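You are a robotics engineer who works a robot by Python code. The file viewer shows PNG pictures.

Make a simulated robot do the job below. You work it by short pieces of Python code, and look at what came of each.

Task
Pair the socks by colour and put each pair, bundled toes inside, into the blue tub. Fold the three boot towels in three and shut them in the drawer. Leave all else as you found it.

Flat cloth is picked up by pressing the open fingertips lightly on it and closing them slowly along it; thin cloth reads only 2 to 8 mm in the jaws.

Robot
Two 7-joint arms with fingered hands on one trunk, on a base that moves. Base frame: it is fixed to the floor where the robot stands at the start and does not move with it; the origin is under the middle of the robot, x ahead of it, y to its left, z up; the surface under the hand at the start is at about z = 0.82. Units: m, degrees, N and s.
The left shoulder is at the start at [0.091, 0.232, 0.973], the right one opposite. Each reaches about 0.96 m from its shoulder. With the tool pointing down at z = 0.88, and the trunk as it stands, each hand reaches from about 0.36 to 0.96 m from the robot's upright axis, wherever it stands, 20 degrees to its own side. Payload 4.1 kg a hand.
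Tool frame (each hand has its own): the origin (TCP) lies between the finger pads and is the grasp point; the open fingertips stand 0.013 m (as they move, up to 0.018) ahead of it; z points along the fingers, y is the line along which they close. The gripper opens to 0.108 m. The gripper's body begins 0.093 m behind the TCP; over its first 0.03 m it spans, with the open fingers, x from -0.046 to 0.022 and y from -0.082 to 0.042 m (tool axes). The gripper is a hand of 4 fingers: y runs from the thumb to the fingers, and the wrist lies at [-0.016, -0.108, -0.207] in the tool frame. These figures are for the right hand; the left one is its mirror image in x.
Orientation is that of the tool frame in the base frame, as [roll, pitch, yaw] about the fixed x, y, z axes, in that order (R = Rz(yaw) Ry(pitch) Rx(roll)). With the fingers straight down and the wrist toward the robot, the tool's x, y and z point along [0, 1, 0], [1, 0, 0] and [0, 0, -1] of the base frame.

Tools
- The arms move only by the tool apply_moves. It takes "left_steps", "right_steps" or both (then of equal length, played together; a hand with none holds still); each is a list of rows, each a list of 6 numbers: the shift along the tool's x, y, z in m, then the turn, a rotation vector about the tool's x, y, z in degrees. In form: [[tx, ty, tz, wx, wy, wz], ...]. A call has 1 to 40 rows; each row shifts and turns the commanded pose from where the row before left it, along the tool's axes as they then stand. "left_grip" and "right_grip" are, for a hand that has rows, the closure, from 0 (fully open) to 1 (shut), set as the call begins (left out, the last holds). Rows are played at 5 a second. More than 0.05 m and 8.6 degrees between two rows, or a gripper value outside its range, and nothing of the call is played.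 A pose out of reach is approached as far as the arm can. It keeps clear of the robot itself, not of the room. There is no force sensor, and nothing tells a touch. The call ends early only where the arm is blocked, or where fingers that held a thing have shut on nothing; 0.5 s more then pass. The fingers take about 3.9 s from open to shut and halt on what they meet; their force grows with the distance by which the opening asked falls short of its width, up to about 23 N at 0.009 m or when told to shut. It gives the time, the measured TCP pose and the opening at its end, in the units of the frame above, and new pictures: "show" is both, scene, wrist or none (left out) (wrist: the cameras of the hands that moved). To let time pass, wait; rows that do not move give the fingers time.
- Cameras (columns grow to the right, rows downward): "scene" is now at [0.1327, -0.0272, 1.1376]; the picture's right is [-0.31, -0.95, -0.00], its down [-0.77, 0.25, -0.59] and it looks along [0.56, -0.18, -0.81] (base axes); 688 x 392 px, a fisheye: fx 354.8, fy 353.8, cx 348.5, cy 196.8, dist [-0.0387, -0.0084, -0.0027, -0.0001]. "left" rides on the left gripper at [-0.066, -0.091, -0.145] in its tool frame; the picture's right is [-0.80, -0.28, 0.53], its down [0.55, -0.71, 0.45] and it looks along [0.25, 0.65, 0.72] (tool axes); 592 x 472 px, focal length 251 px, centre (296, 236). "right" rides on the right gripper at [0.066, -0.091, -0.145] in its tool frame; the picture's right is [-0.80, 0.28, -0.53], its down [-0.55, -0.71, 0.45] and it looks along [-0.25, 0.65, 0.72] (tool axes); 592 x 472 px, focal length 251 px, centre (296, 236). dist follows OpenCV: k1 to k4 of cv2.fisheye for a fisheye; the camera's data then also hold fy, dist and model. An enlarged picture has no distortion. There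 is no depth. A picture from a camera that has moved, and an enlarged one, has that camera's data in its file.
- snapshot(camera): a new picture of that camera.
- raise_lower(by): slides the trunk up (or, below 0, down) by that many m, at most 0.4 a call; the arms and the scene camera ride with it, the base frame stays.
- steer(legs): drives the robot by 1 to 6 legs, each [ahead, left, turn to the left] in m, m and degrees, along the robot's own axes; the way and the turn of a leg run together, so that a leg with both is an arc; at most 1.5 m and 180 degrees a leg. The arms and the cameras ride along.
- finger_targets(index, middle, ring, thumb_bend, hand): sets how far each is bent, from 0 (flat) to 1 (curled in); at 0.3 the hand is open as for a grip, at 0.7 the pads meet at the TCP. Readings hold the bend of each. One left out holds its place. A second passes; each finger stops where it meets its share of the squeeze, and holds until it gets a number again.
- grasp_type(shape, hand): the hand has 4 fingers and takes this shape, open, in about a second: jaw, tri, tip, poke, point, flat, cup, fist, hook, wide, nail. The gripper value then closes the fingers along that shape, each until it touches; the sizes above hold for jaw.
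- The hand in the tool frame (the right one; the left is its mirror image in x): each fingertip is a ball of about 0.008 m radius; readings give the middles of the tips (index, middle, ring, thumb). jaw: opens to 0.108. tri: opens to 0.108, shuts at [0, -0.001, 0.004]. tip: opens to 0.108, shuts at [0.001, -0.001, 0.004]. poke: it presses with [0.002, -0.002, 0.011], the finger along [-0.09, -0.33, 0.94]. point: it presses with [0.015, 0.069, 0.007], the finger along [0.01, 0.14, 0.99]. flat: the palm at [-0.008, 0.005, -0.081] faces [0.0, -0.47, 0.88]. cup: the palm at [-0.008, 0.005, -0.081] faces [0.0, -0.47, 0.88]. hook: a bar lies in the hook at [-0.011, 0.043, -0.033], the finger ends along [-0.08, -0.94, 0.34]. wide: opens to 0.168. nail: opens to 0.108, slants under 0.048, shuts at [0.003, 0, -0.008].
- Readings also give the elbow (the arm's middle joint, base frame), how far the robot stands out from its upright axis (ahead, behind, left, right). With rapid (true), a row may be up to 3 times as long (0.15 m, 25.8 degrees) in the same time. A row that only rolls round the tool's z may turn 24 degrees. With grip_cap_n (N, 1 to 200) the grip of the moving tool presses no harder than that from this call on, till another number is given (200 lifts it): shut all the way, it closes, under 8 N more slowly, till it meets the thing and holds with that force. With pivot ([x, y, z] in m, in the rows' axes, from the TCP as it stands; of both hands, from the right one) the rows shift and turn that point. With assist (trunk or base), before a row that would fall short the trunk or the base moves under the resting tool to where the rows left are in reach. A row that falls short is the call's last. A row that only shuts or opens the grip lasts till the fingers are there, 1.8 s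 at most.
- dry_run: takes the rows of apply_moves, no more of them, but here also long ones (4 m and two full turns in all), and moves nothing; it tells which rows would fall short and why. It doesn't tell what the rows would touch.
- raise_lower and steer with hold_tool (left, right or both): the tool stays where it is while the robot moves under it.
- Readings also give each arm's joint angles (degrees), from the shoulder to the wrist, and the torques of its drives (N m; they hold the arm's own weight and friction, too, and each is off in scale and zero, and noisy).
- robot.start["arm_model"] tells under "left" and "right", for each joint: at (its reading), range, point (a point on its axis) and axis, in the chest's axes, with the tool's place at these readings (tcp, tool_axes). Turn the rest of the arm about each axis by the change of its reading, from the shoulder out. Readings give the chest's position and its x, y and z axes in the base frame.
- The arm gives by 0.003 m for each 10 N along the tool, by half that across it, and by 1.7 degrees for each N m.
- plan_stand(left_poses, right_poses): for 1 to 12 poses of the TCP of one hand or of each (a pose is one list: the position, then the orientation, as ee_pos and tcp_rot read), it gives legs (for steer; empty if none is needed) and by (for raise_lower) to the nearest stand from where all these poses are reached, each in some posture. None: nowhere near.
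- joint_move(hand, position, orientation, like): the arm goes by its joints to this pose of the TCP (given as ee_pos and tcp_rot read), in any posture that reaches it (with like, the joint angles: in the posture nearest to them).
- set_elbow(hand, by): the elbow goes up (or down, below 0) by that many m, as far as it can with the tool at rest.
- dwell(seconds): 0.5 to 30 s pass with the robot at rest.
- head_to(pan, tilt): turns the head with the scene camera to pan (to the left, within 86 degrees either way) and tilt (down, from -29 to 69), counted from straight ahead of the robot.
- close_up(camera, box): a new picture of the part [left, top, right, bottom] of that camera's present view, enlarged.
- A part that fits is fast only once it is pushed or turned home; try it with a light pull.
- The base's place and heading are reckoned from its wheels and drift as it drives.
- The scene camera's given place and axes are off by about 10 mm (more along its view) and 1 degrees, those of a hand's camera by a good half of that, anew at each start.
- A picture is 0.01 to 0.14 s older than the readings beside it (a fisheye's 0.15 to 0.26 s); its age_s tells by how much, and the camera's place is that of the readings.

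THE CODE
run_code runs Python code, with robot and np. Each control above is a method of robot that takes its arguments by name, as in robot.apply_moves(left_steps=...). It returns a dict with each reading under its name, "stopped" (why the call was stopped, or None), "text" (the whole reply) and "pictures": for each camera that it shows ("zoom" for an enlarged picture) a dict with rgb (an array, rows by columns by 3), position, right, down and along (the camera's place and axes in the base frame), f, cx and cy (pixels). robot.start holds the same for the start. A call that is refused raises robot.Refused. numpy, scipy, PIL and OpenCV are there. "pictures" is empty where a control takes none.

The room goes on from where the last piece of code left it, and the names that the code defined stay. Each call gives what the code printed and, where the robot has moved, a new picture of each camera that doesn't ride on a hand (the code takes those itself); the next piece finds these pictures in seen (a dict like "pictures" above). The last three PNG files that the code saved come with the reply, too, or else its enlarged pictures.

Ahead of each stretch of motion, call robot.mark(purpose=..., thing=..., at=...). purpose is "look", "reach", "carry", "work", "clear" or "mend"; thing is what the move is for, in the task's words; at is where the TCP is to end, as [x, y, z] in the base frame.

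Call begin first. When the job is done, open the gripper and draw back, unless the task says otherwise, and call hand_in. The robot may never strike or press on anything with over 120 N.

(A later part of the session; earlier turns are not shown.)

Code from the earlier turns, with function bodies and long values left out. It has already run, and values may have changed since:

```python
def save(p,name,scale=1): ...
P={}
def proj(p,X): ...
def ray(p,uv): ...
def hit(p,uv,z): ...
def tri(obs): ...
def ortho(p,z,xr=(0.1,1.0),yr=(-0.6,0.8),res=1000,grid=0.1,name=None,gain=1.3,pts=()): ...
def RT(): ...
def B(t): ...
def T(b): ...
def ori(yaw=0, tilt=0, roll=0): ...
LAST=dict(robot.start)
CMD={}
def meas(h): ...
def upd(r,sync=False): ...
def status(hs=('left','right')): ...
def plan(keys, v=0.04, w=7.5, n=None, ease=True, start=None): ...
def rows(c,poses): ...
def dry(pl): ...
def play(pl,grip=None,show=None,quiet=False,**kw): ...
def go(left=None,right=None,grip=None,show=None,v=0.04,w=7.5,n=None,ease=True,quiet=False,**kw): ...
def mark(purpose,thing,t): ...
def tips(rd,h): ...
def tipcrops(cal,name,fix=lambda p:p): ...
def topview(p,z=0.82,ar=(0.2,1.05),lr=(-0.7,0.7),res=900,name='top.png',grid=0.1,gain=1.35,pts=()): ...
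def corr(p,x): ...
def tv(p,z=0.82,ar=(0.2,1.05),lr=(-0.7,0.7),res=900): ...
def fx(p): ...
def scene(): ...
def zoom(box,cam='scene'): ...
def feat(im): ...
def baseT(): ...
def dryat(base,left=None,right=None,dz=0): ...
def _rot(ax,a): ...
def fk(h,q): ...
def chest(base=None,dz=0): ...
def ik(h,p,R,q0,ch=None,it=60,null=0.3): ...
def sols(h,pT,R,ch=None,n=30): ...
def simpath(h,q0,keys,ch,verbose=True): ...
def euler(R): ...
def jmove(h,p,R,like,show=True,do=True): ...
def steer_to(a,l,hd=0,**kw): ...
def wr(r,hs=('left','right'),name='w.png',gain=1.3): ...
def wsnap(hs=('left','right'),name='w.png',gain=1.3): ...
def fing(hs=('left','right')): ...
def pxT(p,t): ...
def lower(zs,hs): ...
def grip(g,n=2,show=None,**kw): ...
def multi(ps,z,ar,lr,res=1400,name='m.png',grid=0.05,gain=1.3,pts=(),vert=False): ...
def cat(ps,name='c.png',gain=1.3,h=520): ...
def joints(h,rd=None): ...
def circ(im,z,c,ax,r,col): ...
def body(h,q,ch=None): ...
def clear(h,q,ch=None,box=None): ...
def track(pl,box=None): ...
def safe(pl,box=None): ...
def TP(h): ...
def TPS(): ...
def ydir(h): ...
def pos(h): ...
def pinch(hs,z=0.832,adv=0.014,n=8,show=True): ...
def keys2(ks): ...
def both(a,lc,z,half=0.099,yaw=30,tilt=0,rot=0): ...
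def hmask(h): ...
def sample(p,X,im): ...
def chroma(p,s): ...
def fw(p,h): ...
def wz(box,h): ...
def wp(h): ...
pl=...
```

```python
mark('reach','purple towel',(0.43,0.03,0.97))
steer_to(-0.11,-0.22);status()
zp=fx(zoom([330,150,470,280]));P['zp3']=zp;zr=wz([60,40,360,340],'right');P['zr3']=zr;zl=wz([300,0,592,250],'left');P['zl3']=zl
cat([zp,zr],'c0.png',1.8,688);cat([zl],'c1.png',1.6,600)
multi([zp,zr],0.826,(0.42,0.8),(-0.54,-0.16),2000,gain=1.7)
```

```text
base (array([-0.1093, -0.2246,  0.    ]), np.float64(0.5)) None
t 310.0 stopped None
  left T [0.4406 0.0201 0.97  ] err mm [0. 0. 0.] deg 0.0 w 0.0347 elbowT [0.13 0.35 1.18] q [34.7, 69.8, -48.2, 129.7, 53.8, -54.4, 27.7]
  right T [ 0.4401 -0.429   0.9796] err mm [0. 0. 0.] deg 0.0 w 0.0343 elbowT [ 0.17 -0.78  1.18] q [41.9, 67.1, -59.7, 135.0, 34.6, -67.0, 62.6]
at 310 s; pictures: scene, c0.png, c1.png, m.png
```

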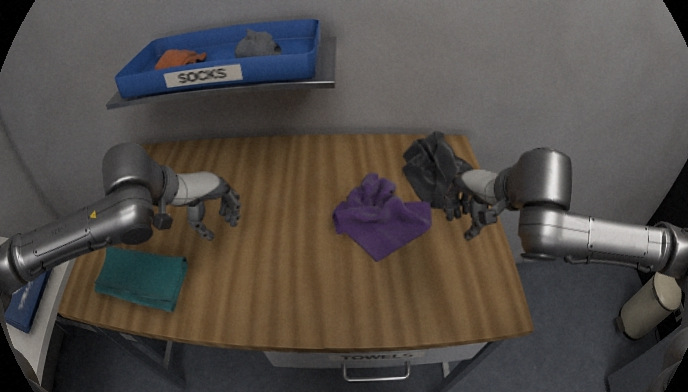

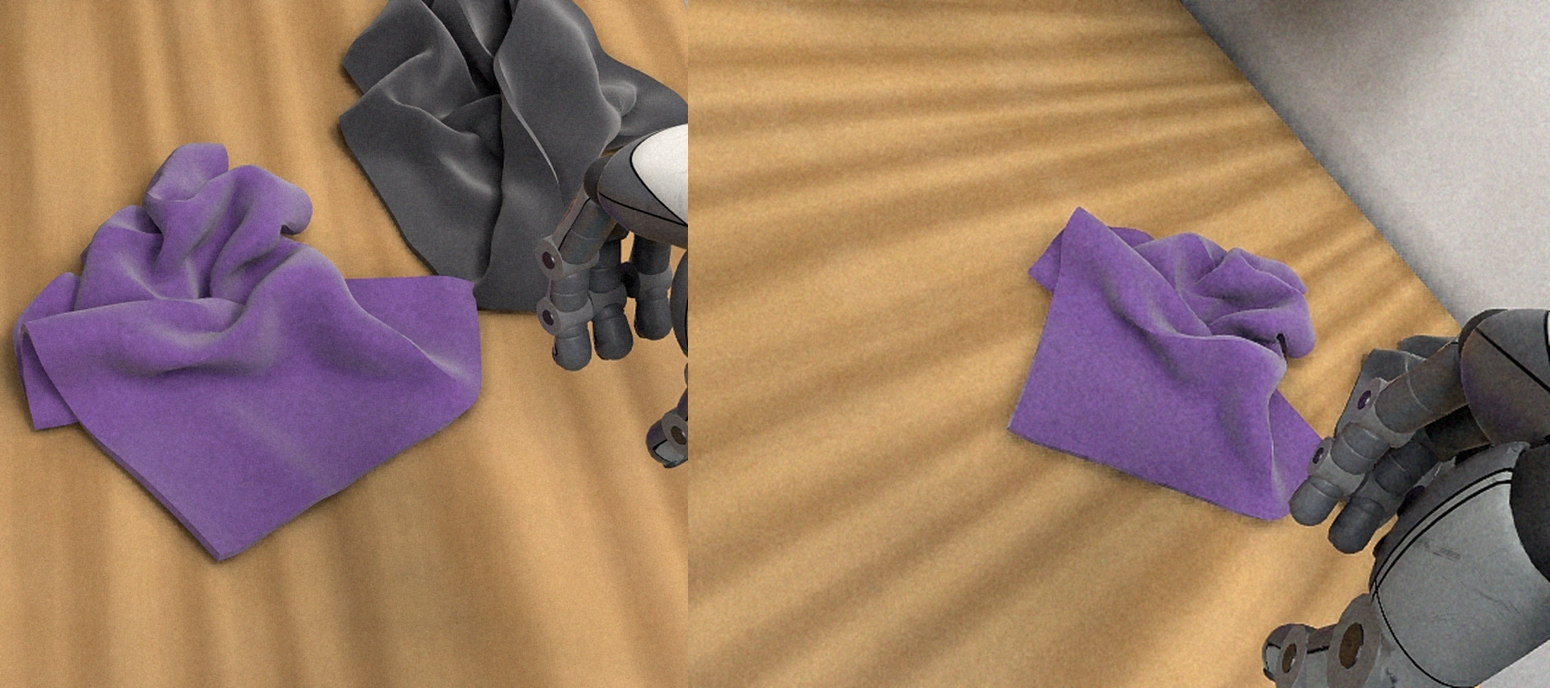

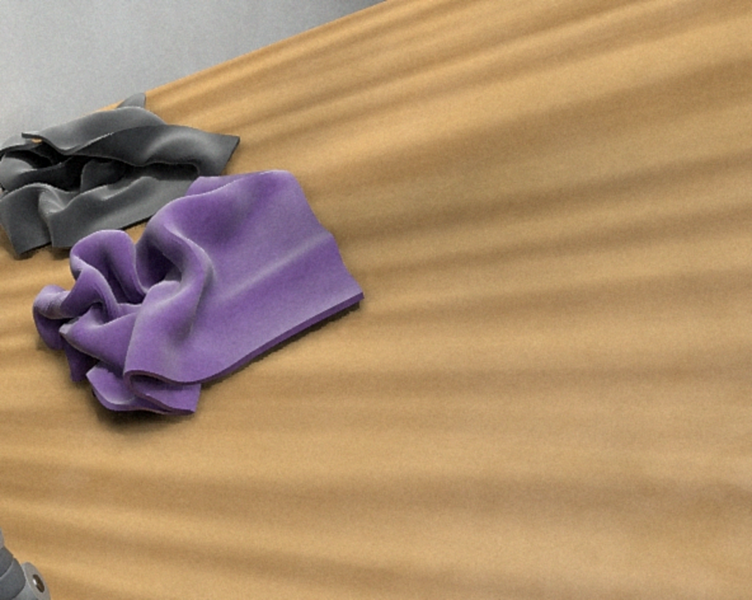

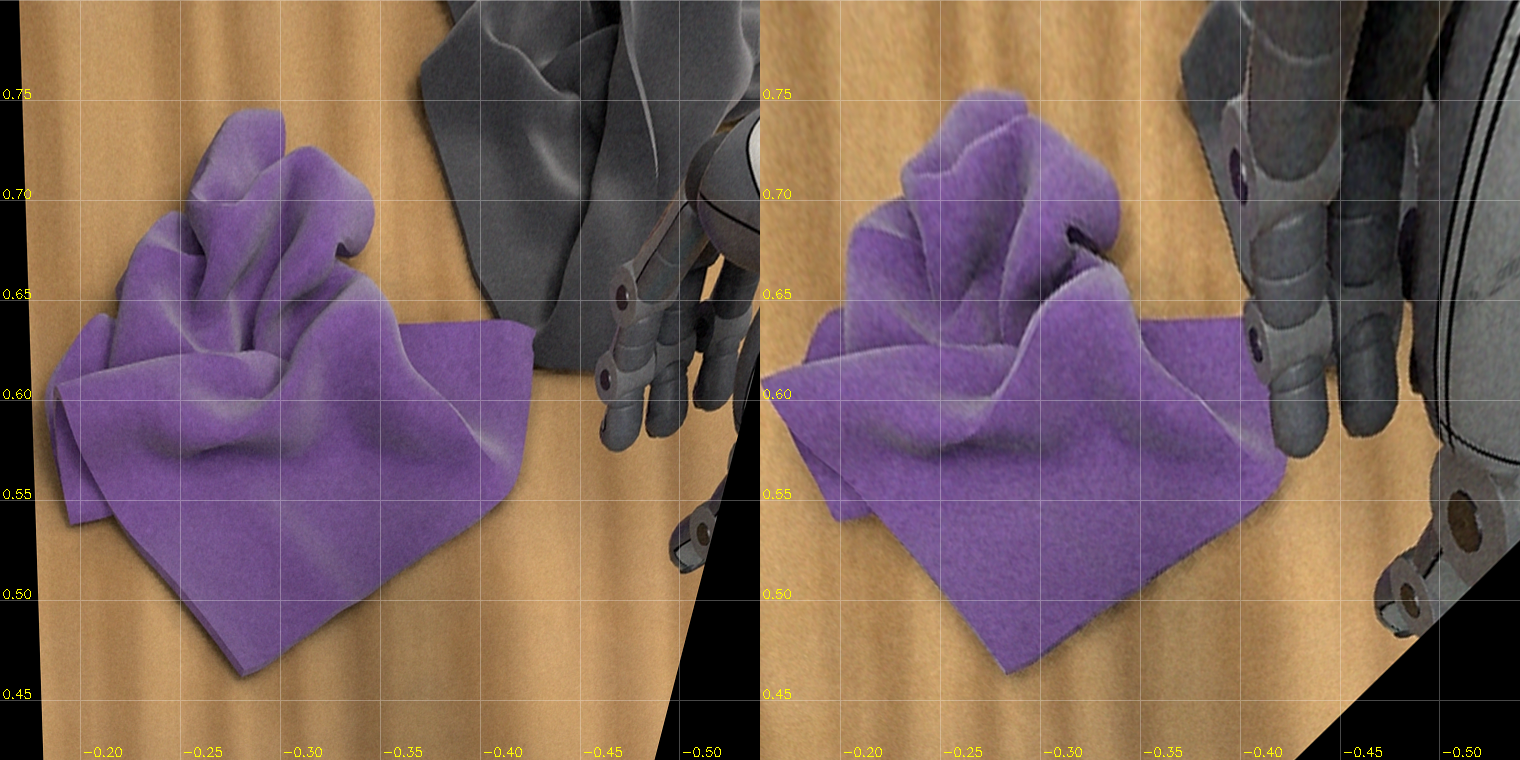

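```python
pl=plan({'left':[((0.46,-0.2,0.92),ori(-12,1)),((0.483,-0.295,0.852),ori(2,2))],'right':[((0.44,-0.47,0.975),ori(35,0)),((0.47,-0.52,0.95),ori(55,0))]})
if safe(pl):
    mark('reach','purple towel, near corner',(0.483,-0.295,0.832))
    r=play(pl,grip={'left':0.6,'right':0.6},show='wrist');W=r['pictures'];wr(r)
    multi([zp,fw(W['left'],'left'),fw(W['right'],'right')],0.826,(0.42,0.68),(-0.46,-0.2),2000,gain=1.7,pts=TP('left'))
```

```text
track left {'shelf': 0.172, 'wall': 0.379} err 0.0 end q [ 44.  11. -69.  94.   6. -89.  82.]
track right {'shelf': 0.268, 'wall': 0.393} err 0.0 end q [ 51.  79. -68. 117.  83. -36.  -6.]
dry: ['every row is in reach'] rows 10
t 313.1 stopped None
  left T [ 0.4828 -0.2961  0.8512] err mm [-0.2 -1.1 -0.8] deg 0.1 w 0.0418 elbowT [0.24 0.03 1.01] q [43.2, 11.2, -68.2, 94.8, 5.0, -89.8, 81.0]
  right T [ 0.47   -0.5221  0.9494] err mm [ 0.  -2.1 -0.6] deg 0.4 w 0.0411 elbowT [ 0.15 -0.81  1.26] q [49.4, 79.0, -66.2, 118.4, 81.4, -36.7, -4.5]
at 313 s; pictures: scene, w.png, m.png
```

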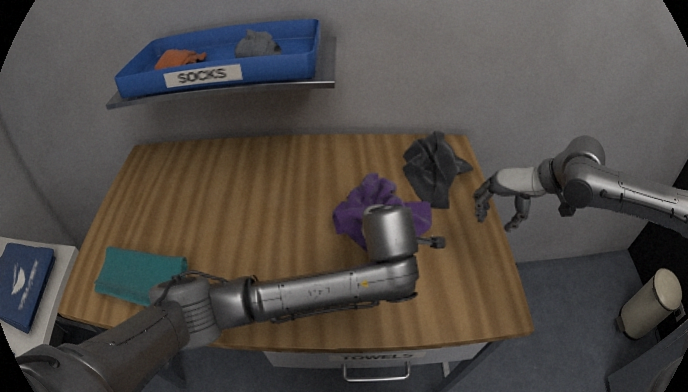

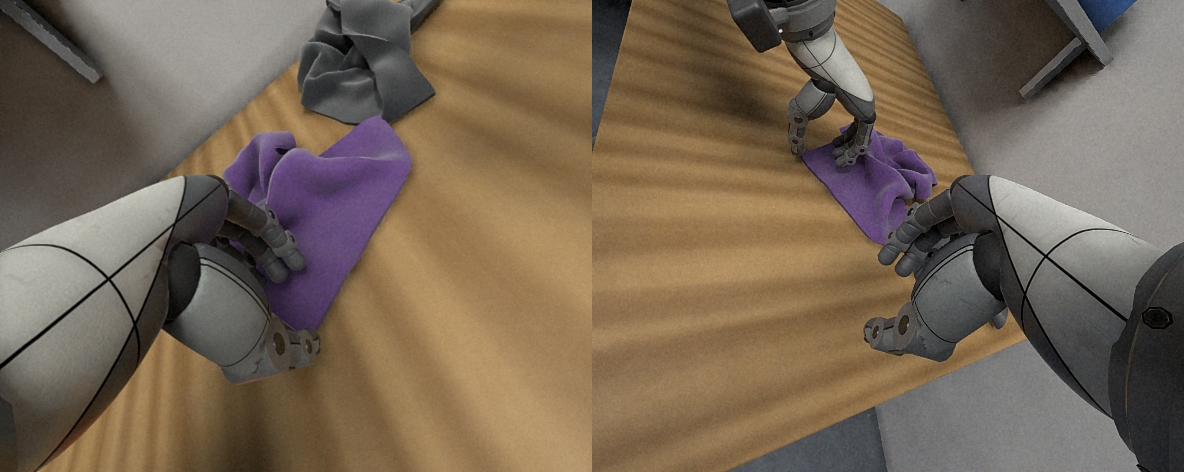

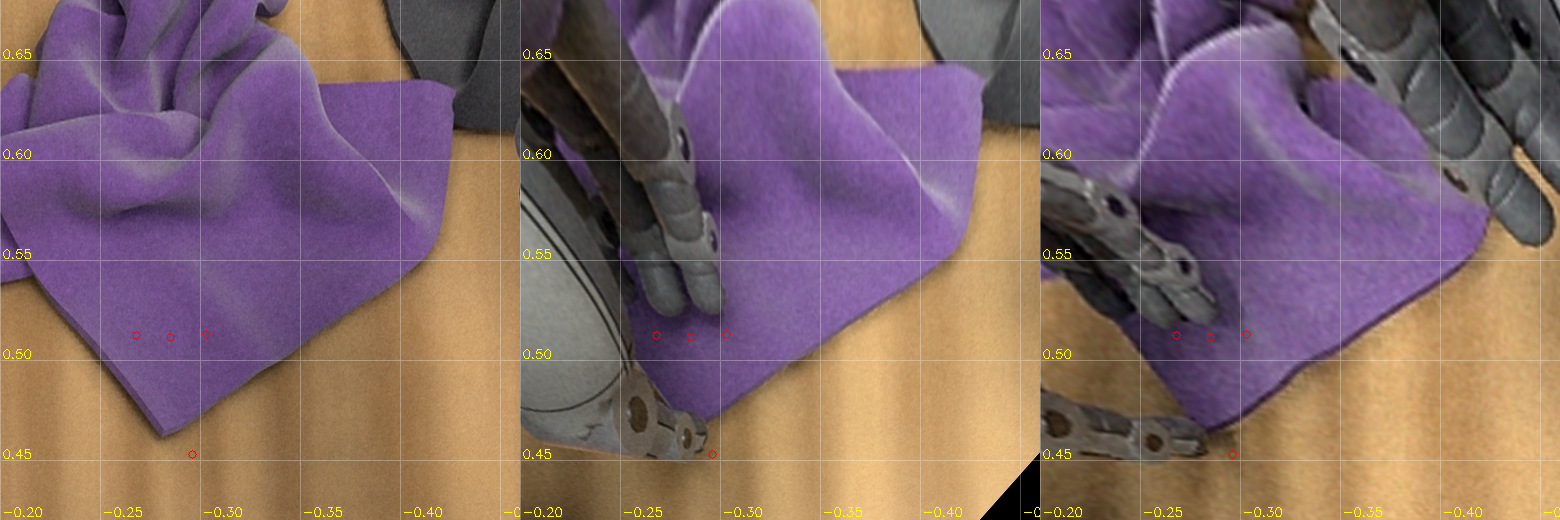

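```python
pinch(('left',),z=0.832,adv=0.013)
cat([zoom([200,160,460,420],'left'),zoom([160,80,340,260],'right')],'c0.png',gain=1.5)
mark('work','draw the purple towel off the grey one',(0.41,-0.19,0.85))
r=go(left=[((0.475,-0.28,0.848),ori(-3,2)),((0.41,-0.19,0.85),ori(-20,2))],v=0.02,show='wrist');fing(('left',))
zs=fx(zoom([300,160,470,310]));W={'left':fw(r['pictures']['left'],'left'),'right':wp('right')};wr({'pictures':W})
multi([zs,W['left'],W['right']],0.826,(0.36,0.72),(-0.46,-0.12),1700,gain=1.7)
```

```text
left press err [ 0.2 -1.   2.2]
t 315.9 stopped None
  left T [ 0.4969 -0.2957  0.8356] err mm [ 0.9 -1.1  3.6] deg 0.3 w 0.0 elbowT [0.24 0.03 1.01] q [43.1, 10.6, -68.2, 90.4, 4.5, -85.9, 80.8]
  left w 0.0 bend [0.7, 0.69, 0.7, 0.7] tipz [0.8313 0.8305 0.8362 0.8301] tool [[-0.0089, 0.0037, 0.0045], [0.0087, 0.0069, 0.0054], [0.027, 0.0061, -0.0004], [0.0004, -0.0106, 0.0051]]
t 319.0 stopped None
  left T [ 0.4094 -0.191   0.8493] err mm [-0.6 -1.  -0.7] deg 0.2 w 0.0 elbowT [0.19 0.18 1.02] q [35.4, 34.1, -71.1, 119.7, 7.9, -77.1, 67.2]
  left w 0.0 bend [0.68, 0.72, 0.71, 0.72] tipz [0.8444 0.8477 0.8499 0.8486] tool [[-0.0097, 0.0055, 0.0051], [0.0117, -0.0016, 0.0016], [0.0271, 0.0036, -0.0004], [-0.0015, -0.0032, 0.0006]]
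at 319 s; pictures: scene, c0.png, w.png, m.png
```

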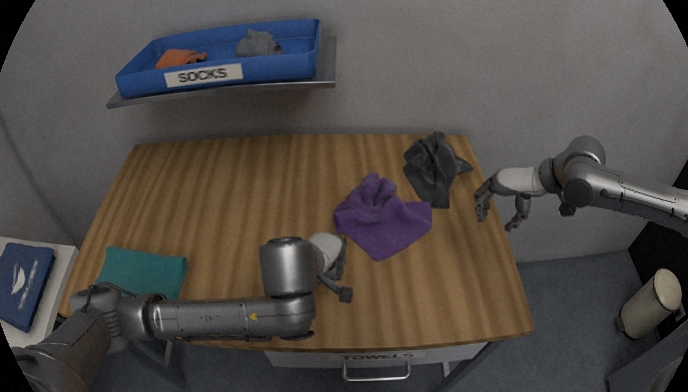

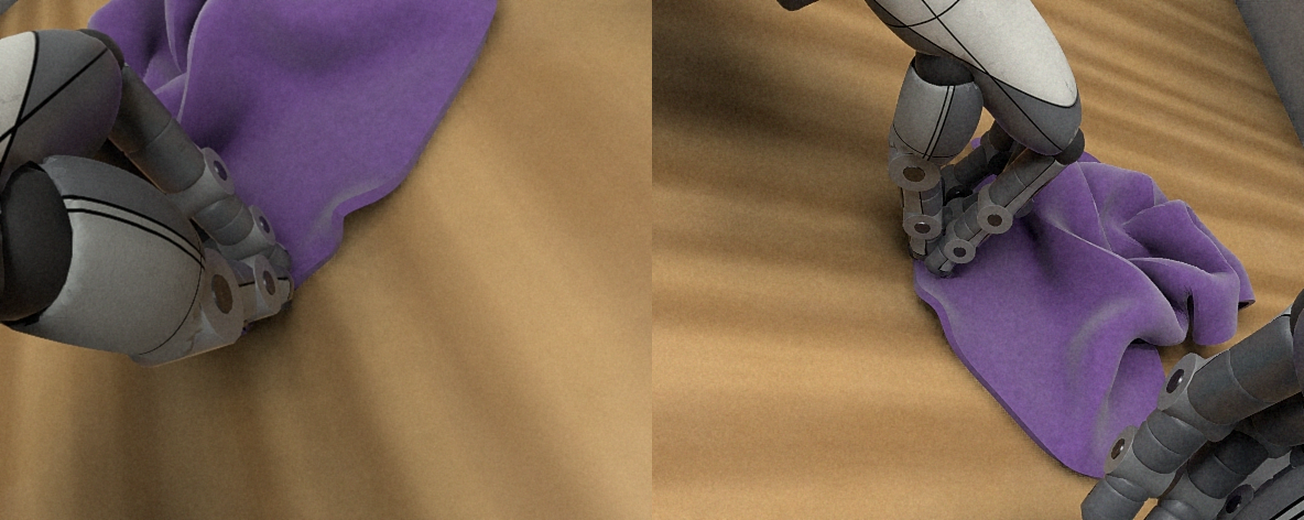

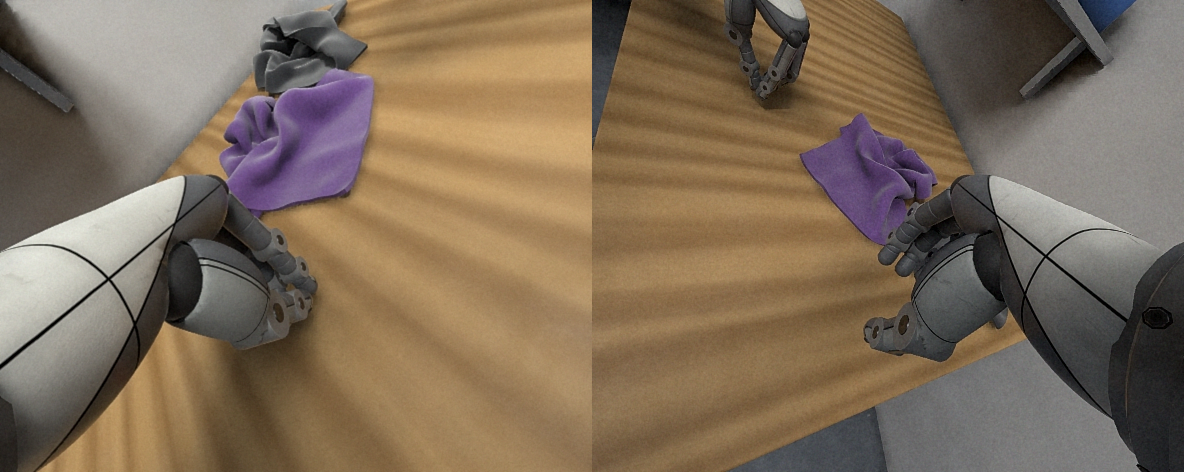

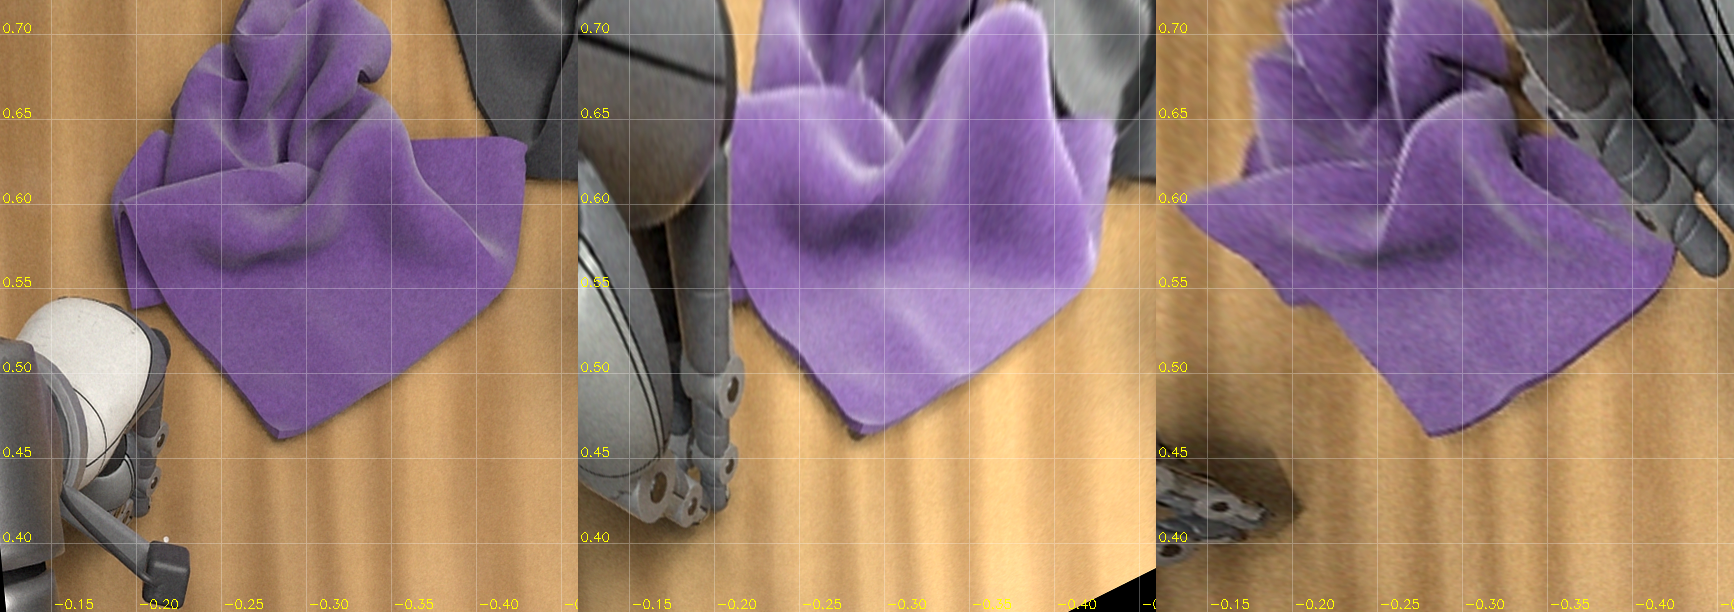

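```python
mark('mend','purple towel, near corner',(0.492,-0.297,0.8315))
pl=plan({'left':[((0.445,-0.24,0.868),ori(0,3)),((0.492,-0.297,0.853),ori(17,4))]},v=0.025)
if safe(pl):
    play(pl,grip={'left':0.5})
    pinch(('left',),z=0.8312,adv=0.016,n=10)
    cat([zoom([200,160,460,420],'left'),zoom([160,80,340,260],'right')],'c0.png',gain=1.5)
```

```text
track left {'shelf': 0.209, 'wall': 0.376} err 0.0 end q [ 44.   5. -67.  87.   1. -98.  91.]
dry: ['every row is in reach'] rows 7
t 320.9 stopped None
  left T [ 0.4912 -0.2977  0.8529] err mm [-0.8 -0.7 -0.1] deg 0.4 w 0.0541 elbowT [ 0.23 -0.01  1.  ] q [43.2, 5.4, -66.7, 88.1, 0.2, -98.2, 90.5]
left press err [-0.7 -0.6  3.7]
t 324.3 stopped None
  left T [ 0.5071 -0.2939  0.8348] err mm [-0.2 -1.6  3.6] deg 0.4 w 0.0184 elbowT [ 0.24 -0.01  1.  ] q [43.8, 5.6, -67.2, 83.7, 1.0, -93.7, 91.0]
  left w 0.0184 bend [0.71, 0.71, 0.72, 0.55] tipz [0.8308 0.8311 0.8337 0.8295] tool [[-0.0092, 0.0029, 0.0042], [0.0092, 0.0028, 0.0039], [0.0271, 0.0007, 0.0012], [0.0033, -0.0394, 0.0027]]
at 325 s; pictures: scene, c0.png
```

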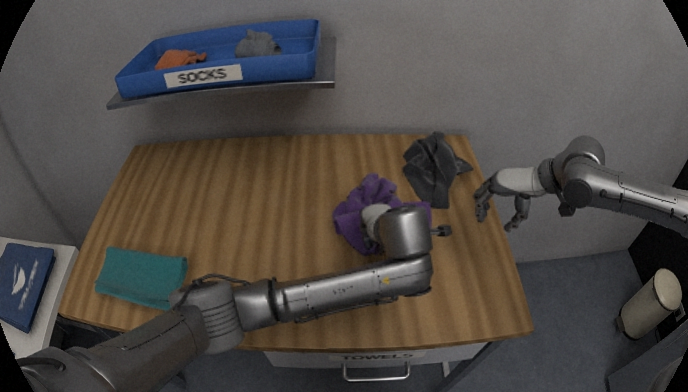

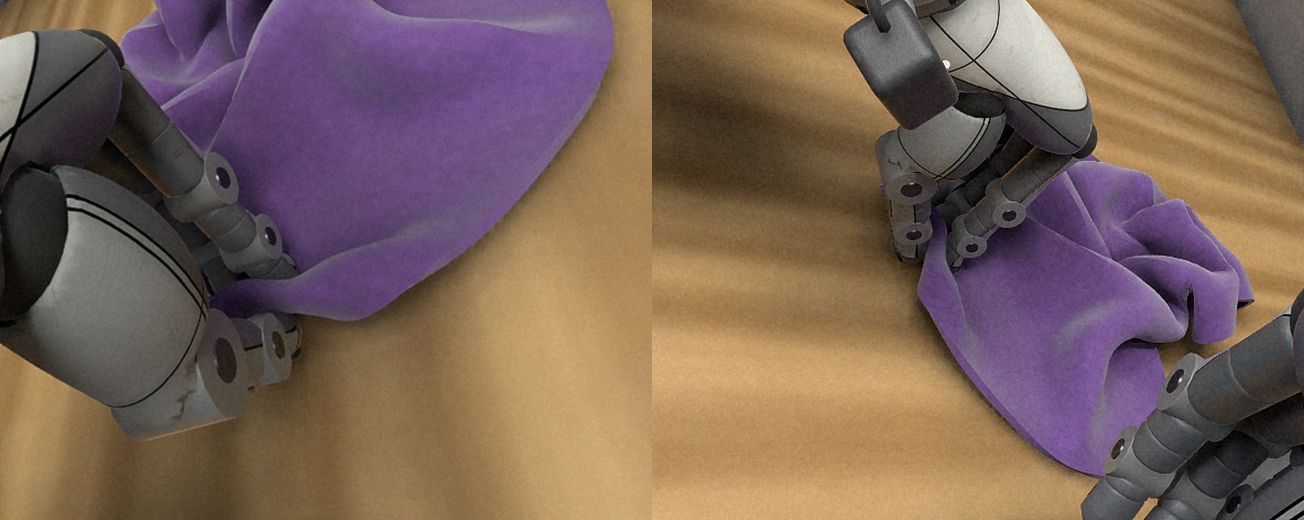

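```python
go(left=[(pos('left')+[0,0,0.005],None)],n=3,quiet=True);fing(('left',))
mark('work','draw the purple towel off the grey one',(0.42,-0.19,0.85))
r=go(left=[((0.485,-0.275,0.848),ori(10,2)),((0.42,-0.19,0.852),ori(-12,2))],v=0.02,show='wrist');fing(('left',))
zs=fx(zoom([300,160,470,310]));W={'left':fw(r['pictures']['left'],'left'),'right':wp('right')};wr({'pictures':W})
multi([zs,W['left'],W['right']],0.826,(0.36,0.72),(-0.46,-0.12),1700,gain=1.7)
```

```text
left w 0.002 bend [0.72, 0.72, 0.72, 0.59] tipz [0.8321 0.8324 0.8359 0.8323] tool [[-0.0084, -0.0031, 0.0031], [0.0128, -0.0013, 0.0031], [0.028, -0.0011, -0.0003], [0.0007, -0.0197, 0.0018]]
t 328.6 stopped None
  left T [ 0.4199 -0.1907  0.8518] err mm [-0.1 -0.7 -0.2] deg 0.1 w 0.0014 elbowT [0.19 0.17 1.01] q [35.0, 31.2, -69.6, 117.8, 5.8, -82.6, 72.0]
  left w 0.0014 bend [0.72, 0.72, 0.72, 0.6] tipz [0.8486 0.8486 0.852  0.8493] tool [[-0.0084, -0.0031, 0.0031], [0.0128, -0.0013, 0.0031], [0.028, -0.0011, -0.0003], [0.0007, -0.0197, 0.0018]]
at 329 s; pictures: scene, w.png, m.png
```

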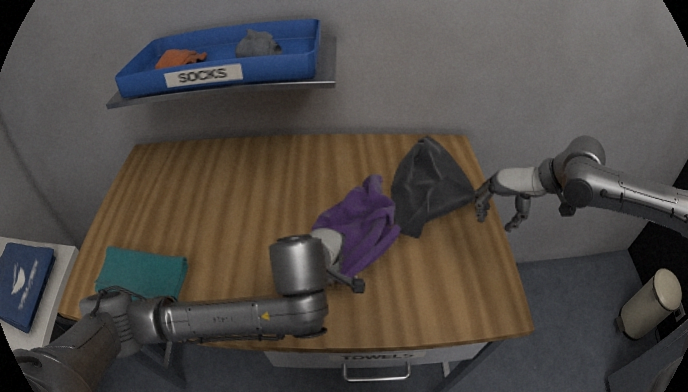

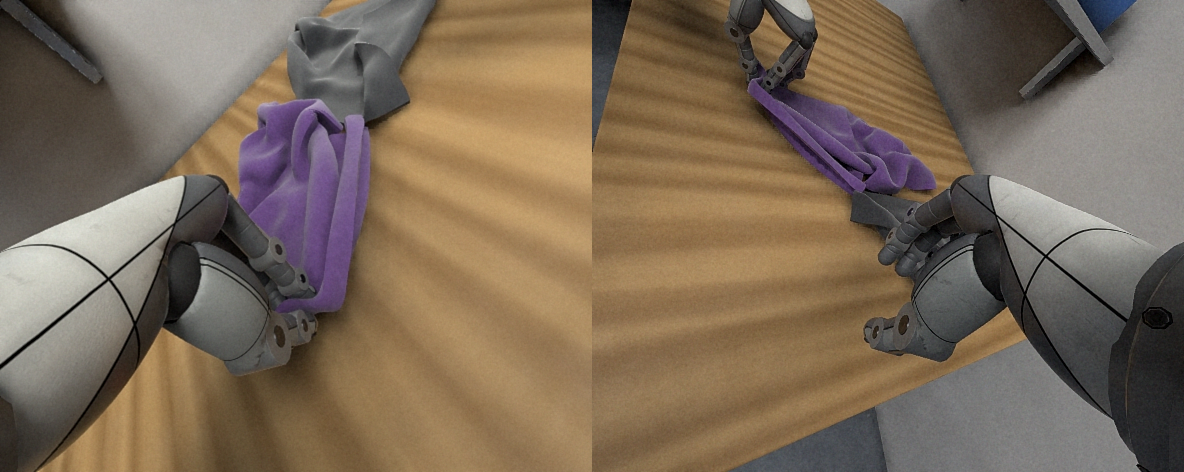

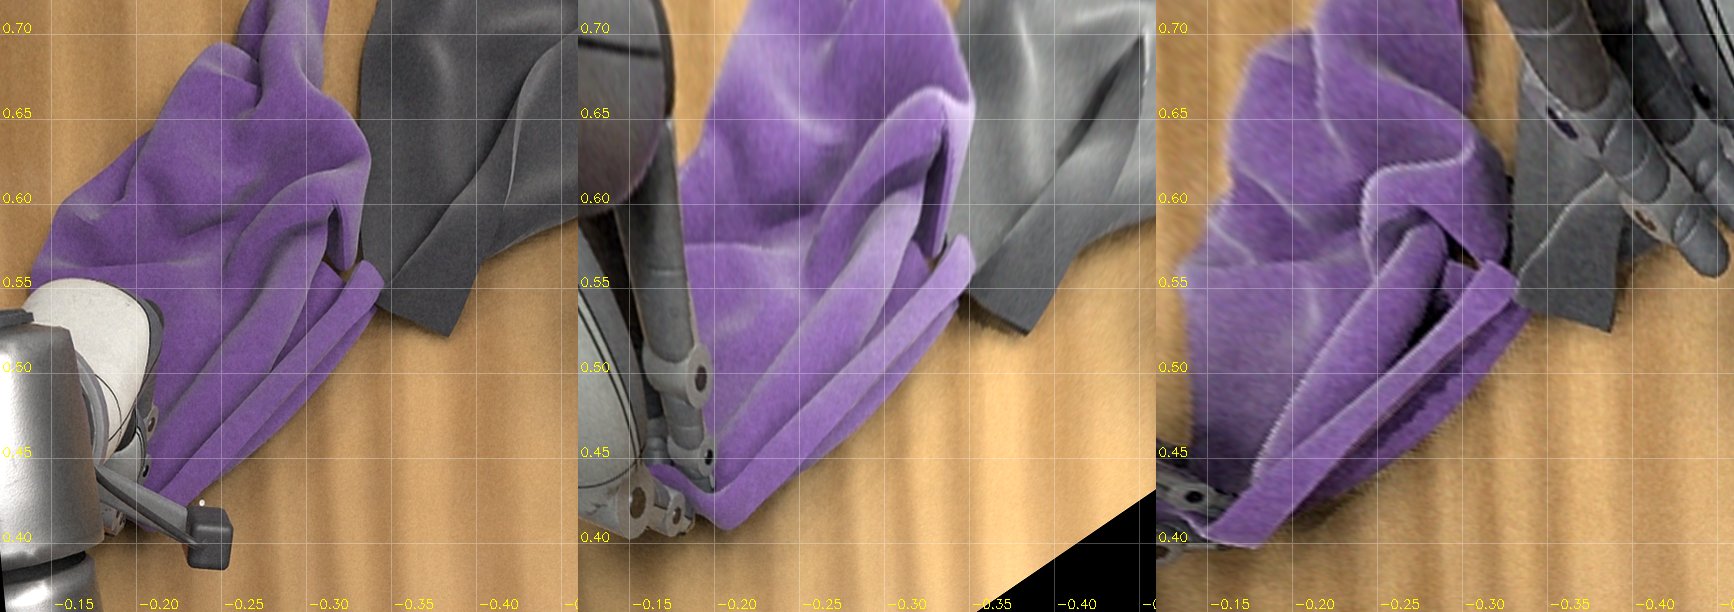

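```python
cat([zoom([370,200,430,260]),zoom([310,80,400,170],'left'),zoom([225,155,305,235],'right')],'c.png',1.9,600)
cat([zoom([370,125,490,250])],'c1.png',2.0,688)
```

```text
at 329 s; pictures: c1.png
```

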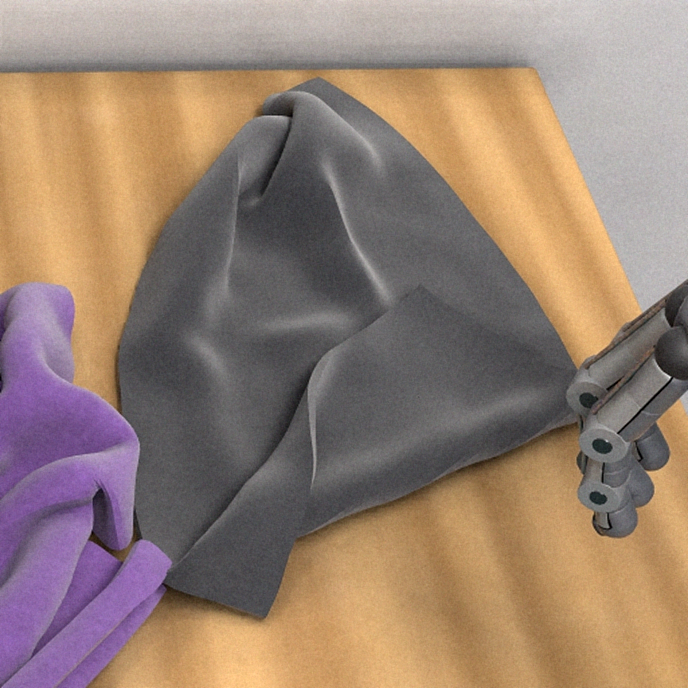

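View /workdir/runs/start0/c.png

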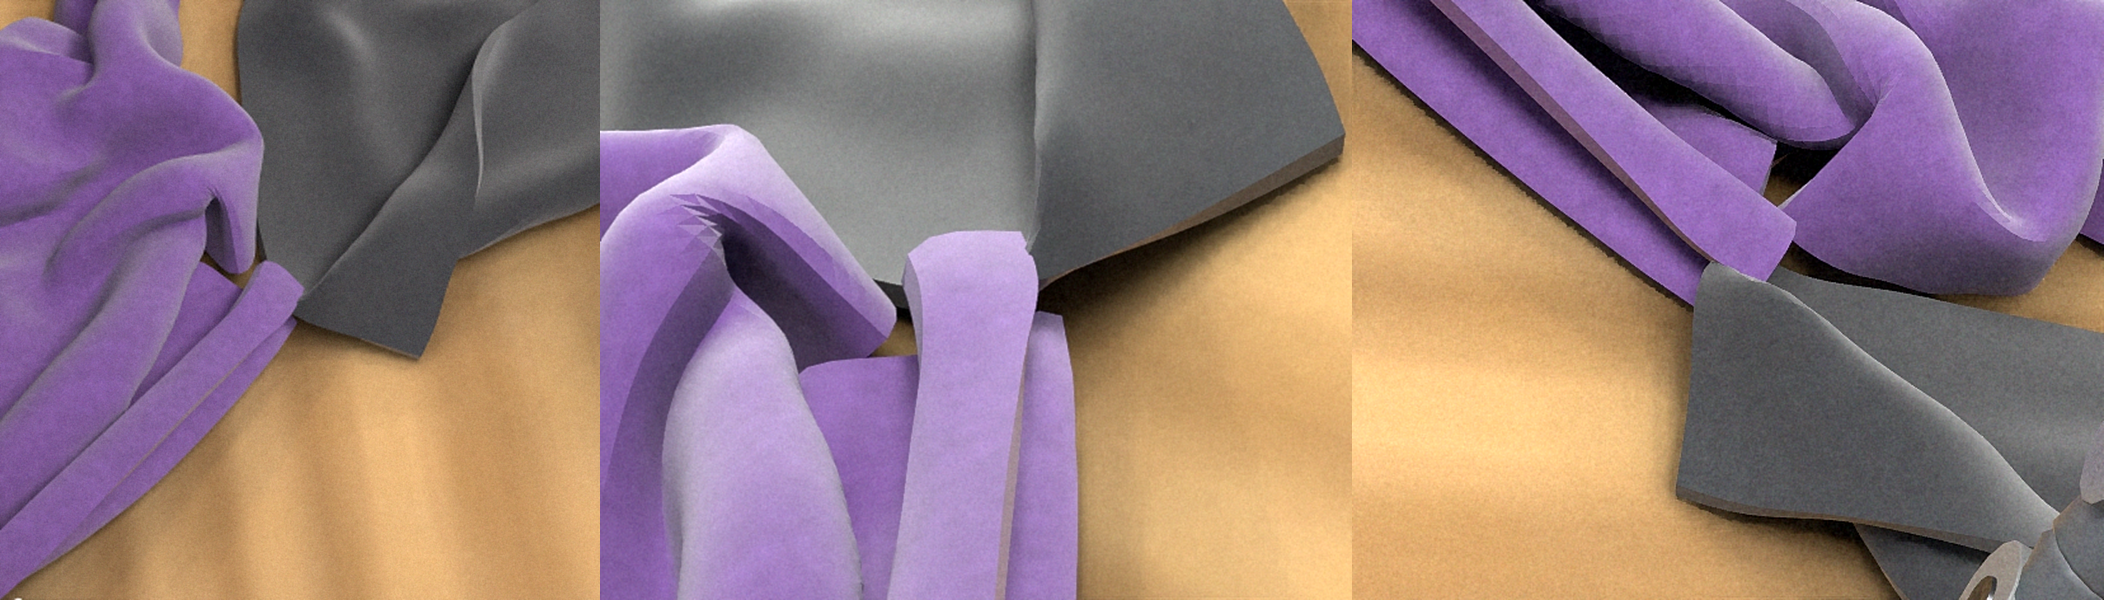

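```python
pl=plan({'right':[((0.54,-0.43,0.89),ori(68,0)),((0.568,-0.39,0.865),ori(72,0)),((0.568,-0.39,0.8315),ori(72,0))]},v=0.025)
if safe(pl):
    mark('mend','grey towel snagged on the purple one',(0.568,-0.39,0.8315))
    play(pl,grip={'right':0.68});fing(('right',))
    cat([zoom([370,200,430,260]),zoom([310,60,410,160],'left'),zoom([200,180,340,320],'right')],'c0.png',1.9,600)
    go(left=[((0.437,-0.208,0.90),ori(-14,0)),((0.46,-0.232,0.965),ori(-16,0))],v=0.015);fing(('left',))
    cat([zoom([360,180,440,260]),zoom([300,100,480,280],'left'),zoom([160,140,340,320],'right')],'c1.png',1.9,600)
```

```text
track right {'shelf': 0.206, 'wall': 0.301} err 0.0 end q [ 55.  47. -69.  84.  92. -43. -35.]
dry: ['every row is in reach'] rows 10
t 331.1 stopped None
  right T [ 0.5689 -0.3904  0.8351] err mm [ 0.9 -0.4  3.6] deg 0.5 w 0.0343 elbowT [ 0.27 -0.67  1.16] q [55.8, 47.8, -70.2, 85.2, 93.3, -41.9, -34.6]
  right w 0.0343 bend [0.58, 0.58, 0.57, 0.57] tipz [0.8309 0.8314 0.8356 0.8314] tool [[0.0095, 0.0246, 0.0044], [-0.0095, 0.0233, 0.0039], [-0.0268, 0.0265, -0.0003], [-0.0019, -0.0245, 0.0035]]
t 333.6 stopped None
  left T [ 0.4598 -0.2332  0.9646] err mm [-0.2 -1.2 -0.4] deg 0.3 w 0.0003 elbowT [0.27 0.12 1.06] q [48.5, 26.8, -61.6, 119.2, 23.0, -92.7, 66.8]
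  left w 0.0003 bend [0.71, 0.72, 0.72, 0.6] tipz [0.9615 0.9615 0.965  0.9629] tool [[-0.0084, -0.0031, 0.0031], [0.0128, -0.0013, 0.0031], [0.028, -0.0011, -0.0003], [0.0007, -0.0197, 0.0018]]
at 334 s; pictures: scene
```

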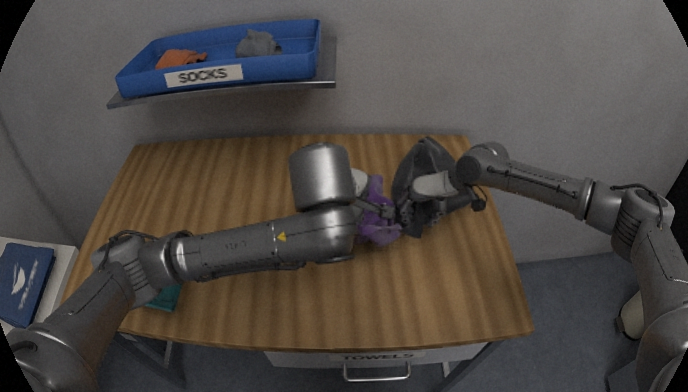

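View /workdir/runs/start0/c1.png

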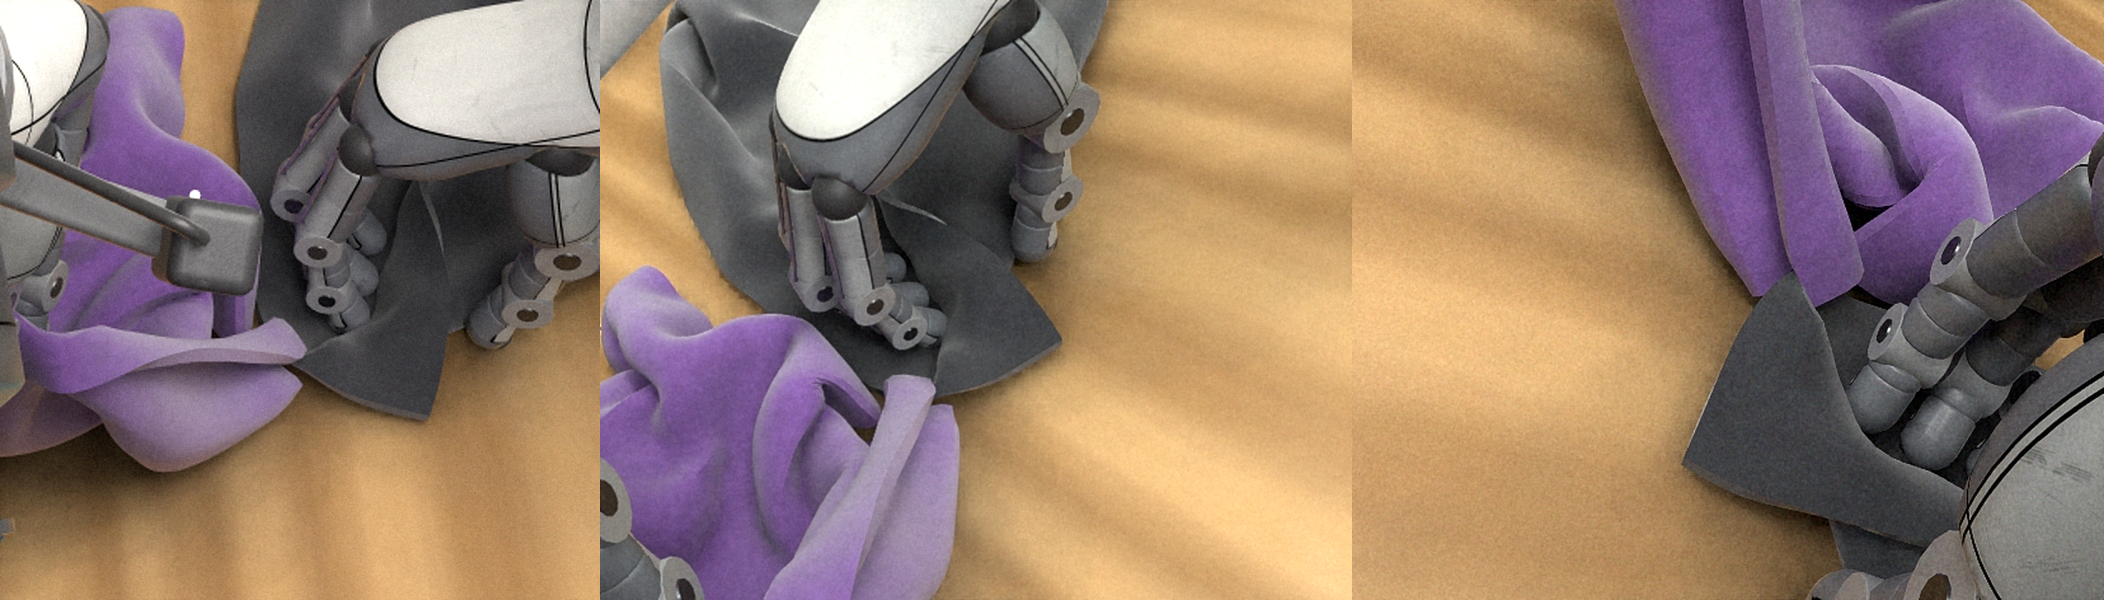

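```python
d=np.array([-0.40,0.48,0.78]);tiles=[]
for i in range(3):
    go(left=[(pos('left')+d*0.018,None)],n=2,quiet=True)
    print(i,(T(meas('left')[0]-CMD['left'][0])*1000).round(1),LAST['left_joint torques'],(T(meas('right')[0]-CMD['right'][0])*1000).round(1),LAST['left_width'])
    tiles.append(zoom([160,140,340,320],'right'))
    if (T(meas('left')[0]-CMD['left'][0])@d)<-0.003: break
cat(tiles,'c1.png',1.9,500)
cat([zoom([360,180,440,260]),zoom([300,100,480,280],'left')],'c0.png',1.9,600)
```

```text
0 [-0.5 -0.9 -0.8] [21.43, 6.09, 8.18, 8.37, -1.94, 0.21, -0.44] [ 0.8 -0.9  3.6] 0.0007
1 [ 0.1 -1.1 -1.4] [22.58, 7.1, 7.81, 10.46, -2.21, 0.08, -0.49] [ 0.5 -0.2  3.6] 0.0003
2 [ 0.3 -1.  -2.6] [22.27, 7.54, 8.74, 10.22, -2.47, -0.34, -0.63] [-0.4  1.6  4.3] 0.0003
at 338 s; pictures: scene, c1.png, c0.png
```

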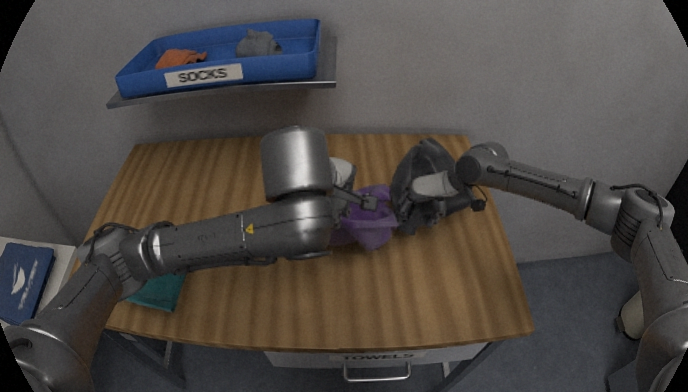

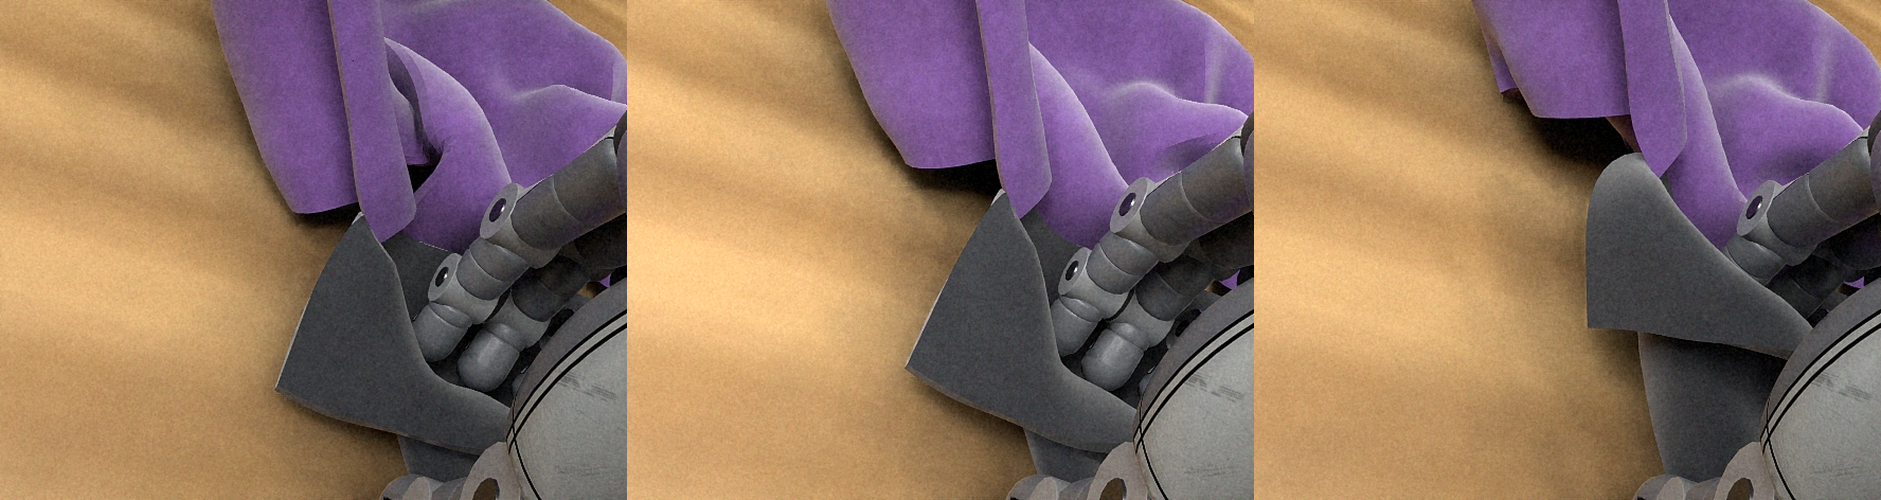

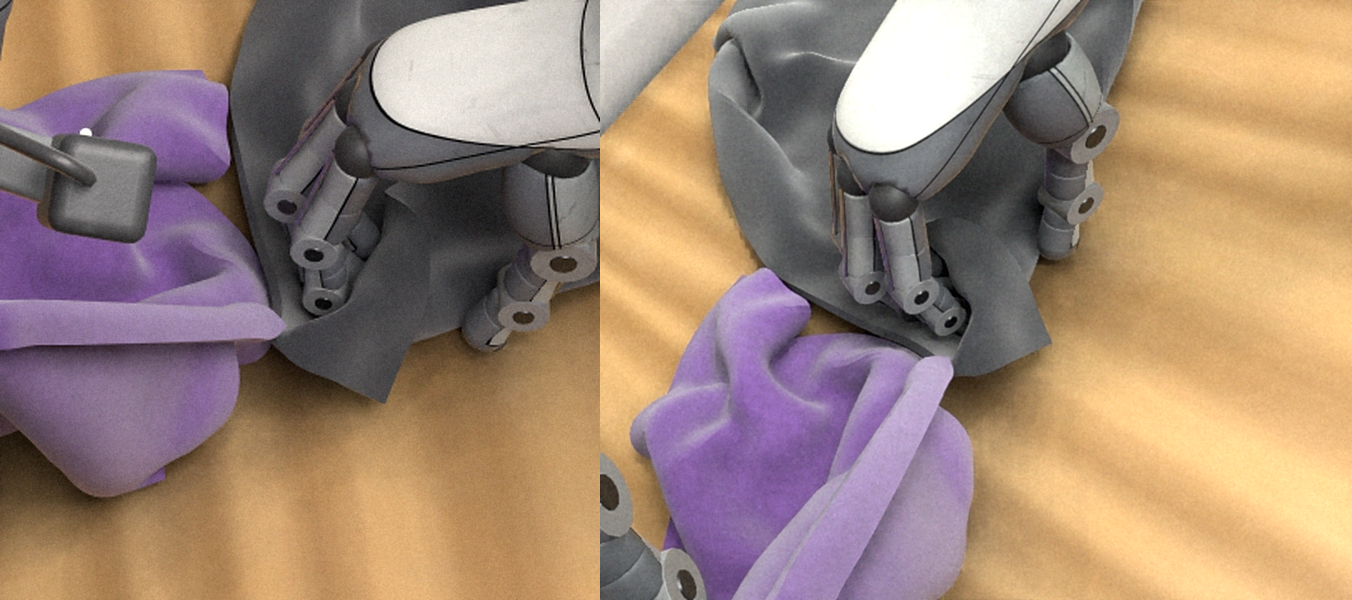

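```python
tiles=[]
for i in range(3):
    go(left=[(pos('left')+d*0.008,None)],n=1,ease=False,quiet=True)
    print(i,(T(meas('left')[0]-CMD['left'][0])*1000).round(1),LAST['left_joint torques'],(T(meas('right')[0]-CMD['right'][0])*1000).round(1),LAST['left_width'],LAST['stopped'])
    tiles.append(zoom([160,120,340,300],'right'))
    e=T(meas('left')[0]-CMD['left'][0])@d
    if e<-0.0055 or e>-0.0015: break
cat(tiles,'c1.png',1.9,500)
cat([zoom([360,180,440,260]),zoom([260,120,480,360],'left')],'c0.png',1.9,600)
```

```text
0 [ 0.4 -1.2 -2.3] [22.86, 8.36, 8.59, 9.42, -2.16, -0.24, -0.69] [-0.3  1.7  3.9] 0.0003 None
1 [ 0.4 -1.5 -3.1] [22.67, 9.34, 8.47, 11.22, -2.35, -0.32, -0.71] [-0.7  2.1  4.5] 0.0003 None
2 [ 0.2 -1.  -2.5] [22.76, 7.84, 7.84, 8.88, -2.12, -0.16, -0.56] [-0.1  1.1  3.4] 0.0003 None
at 341 s; pictures: scene, c1.png, c0.png
```

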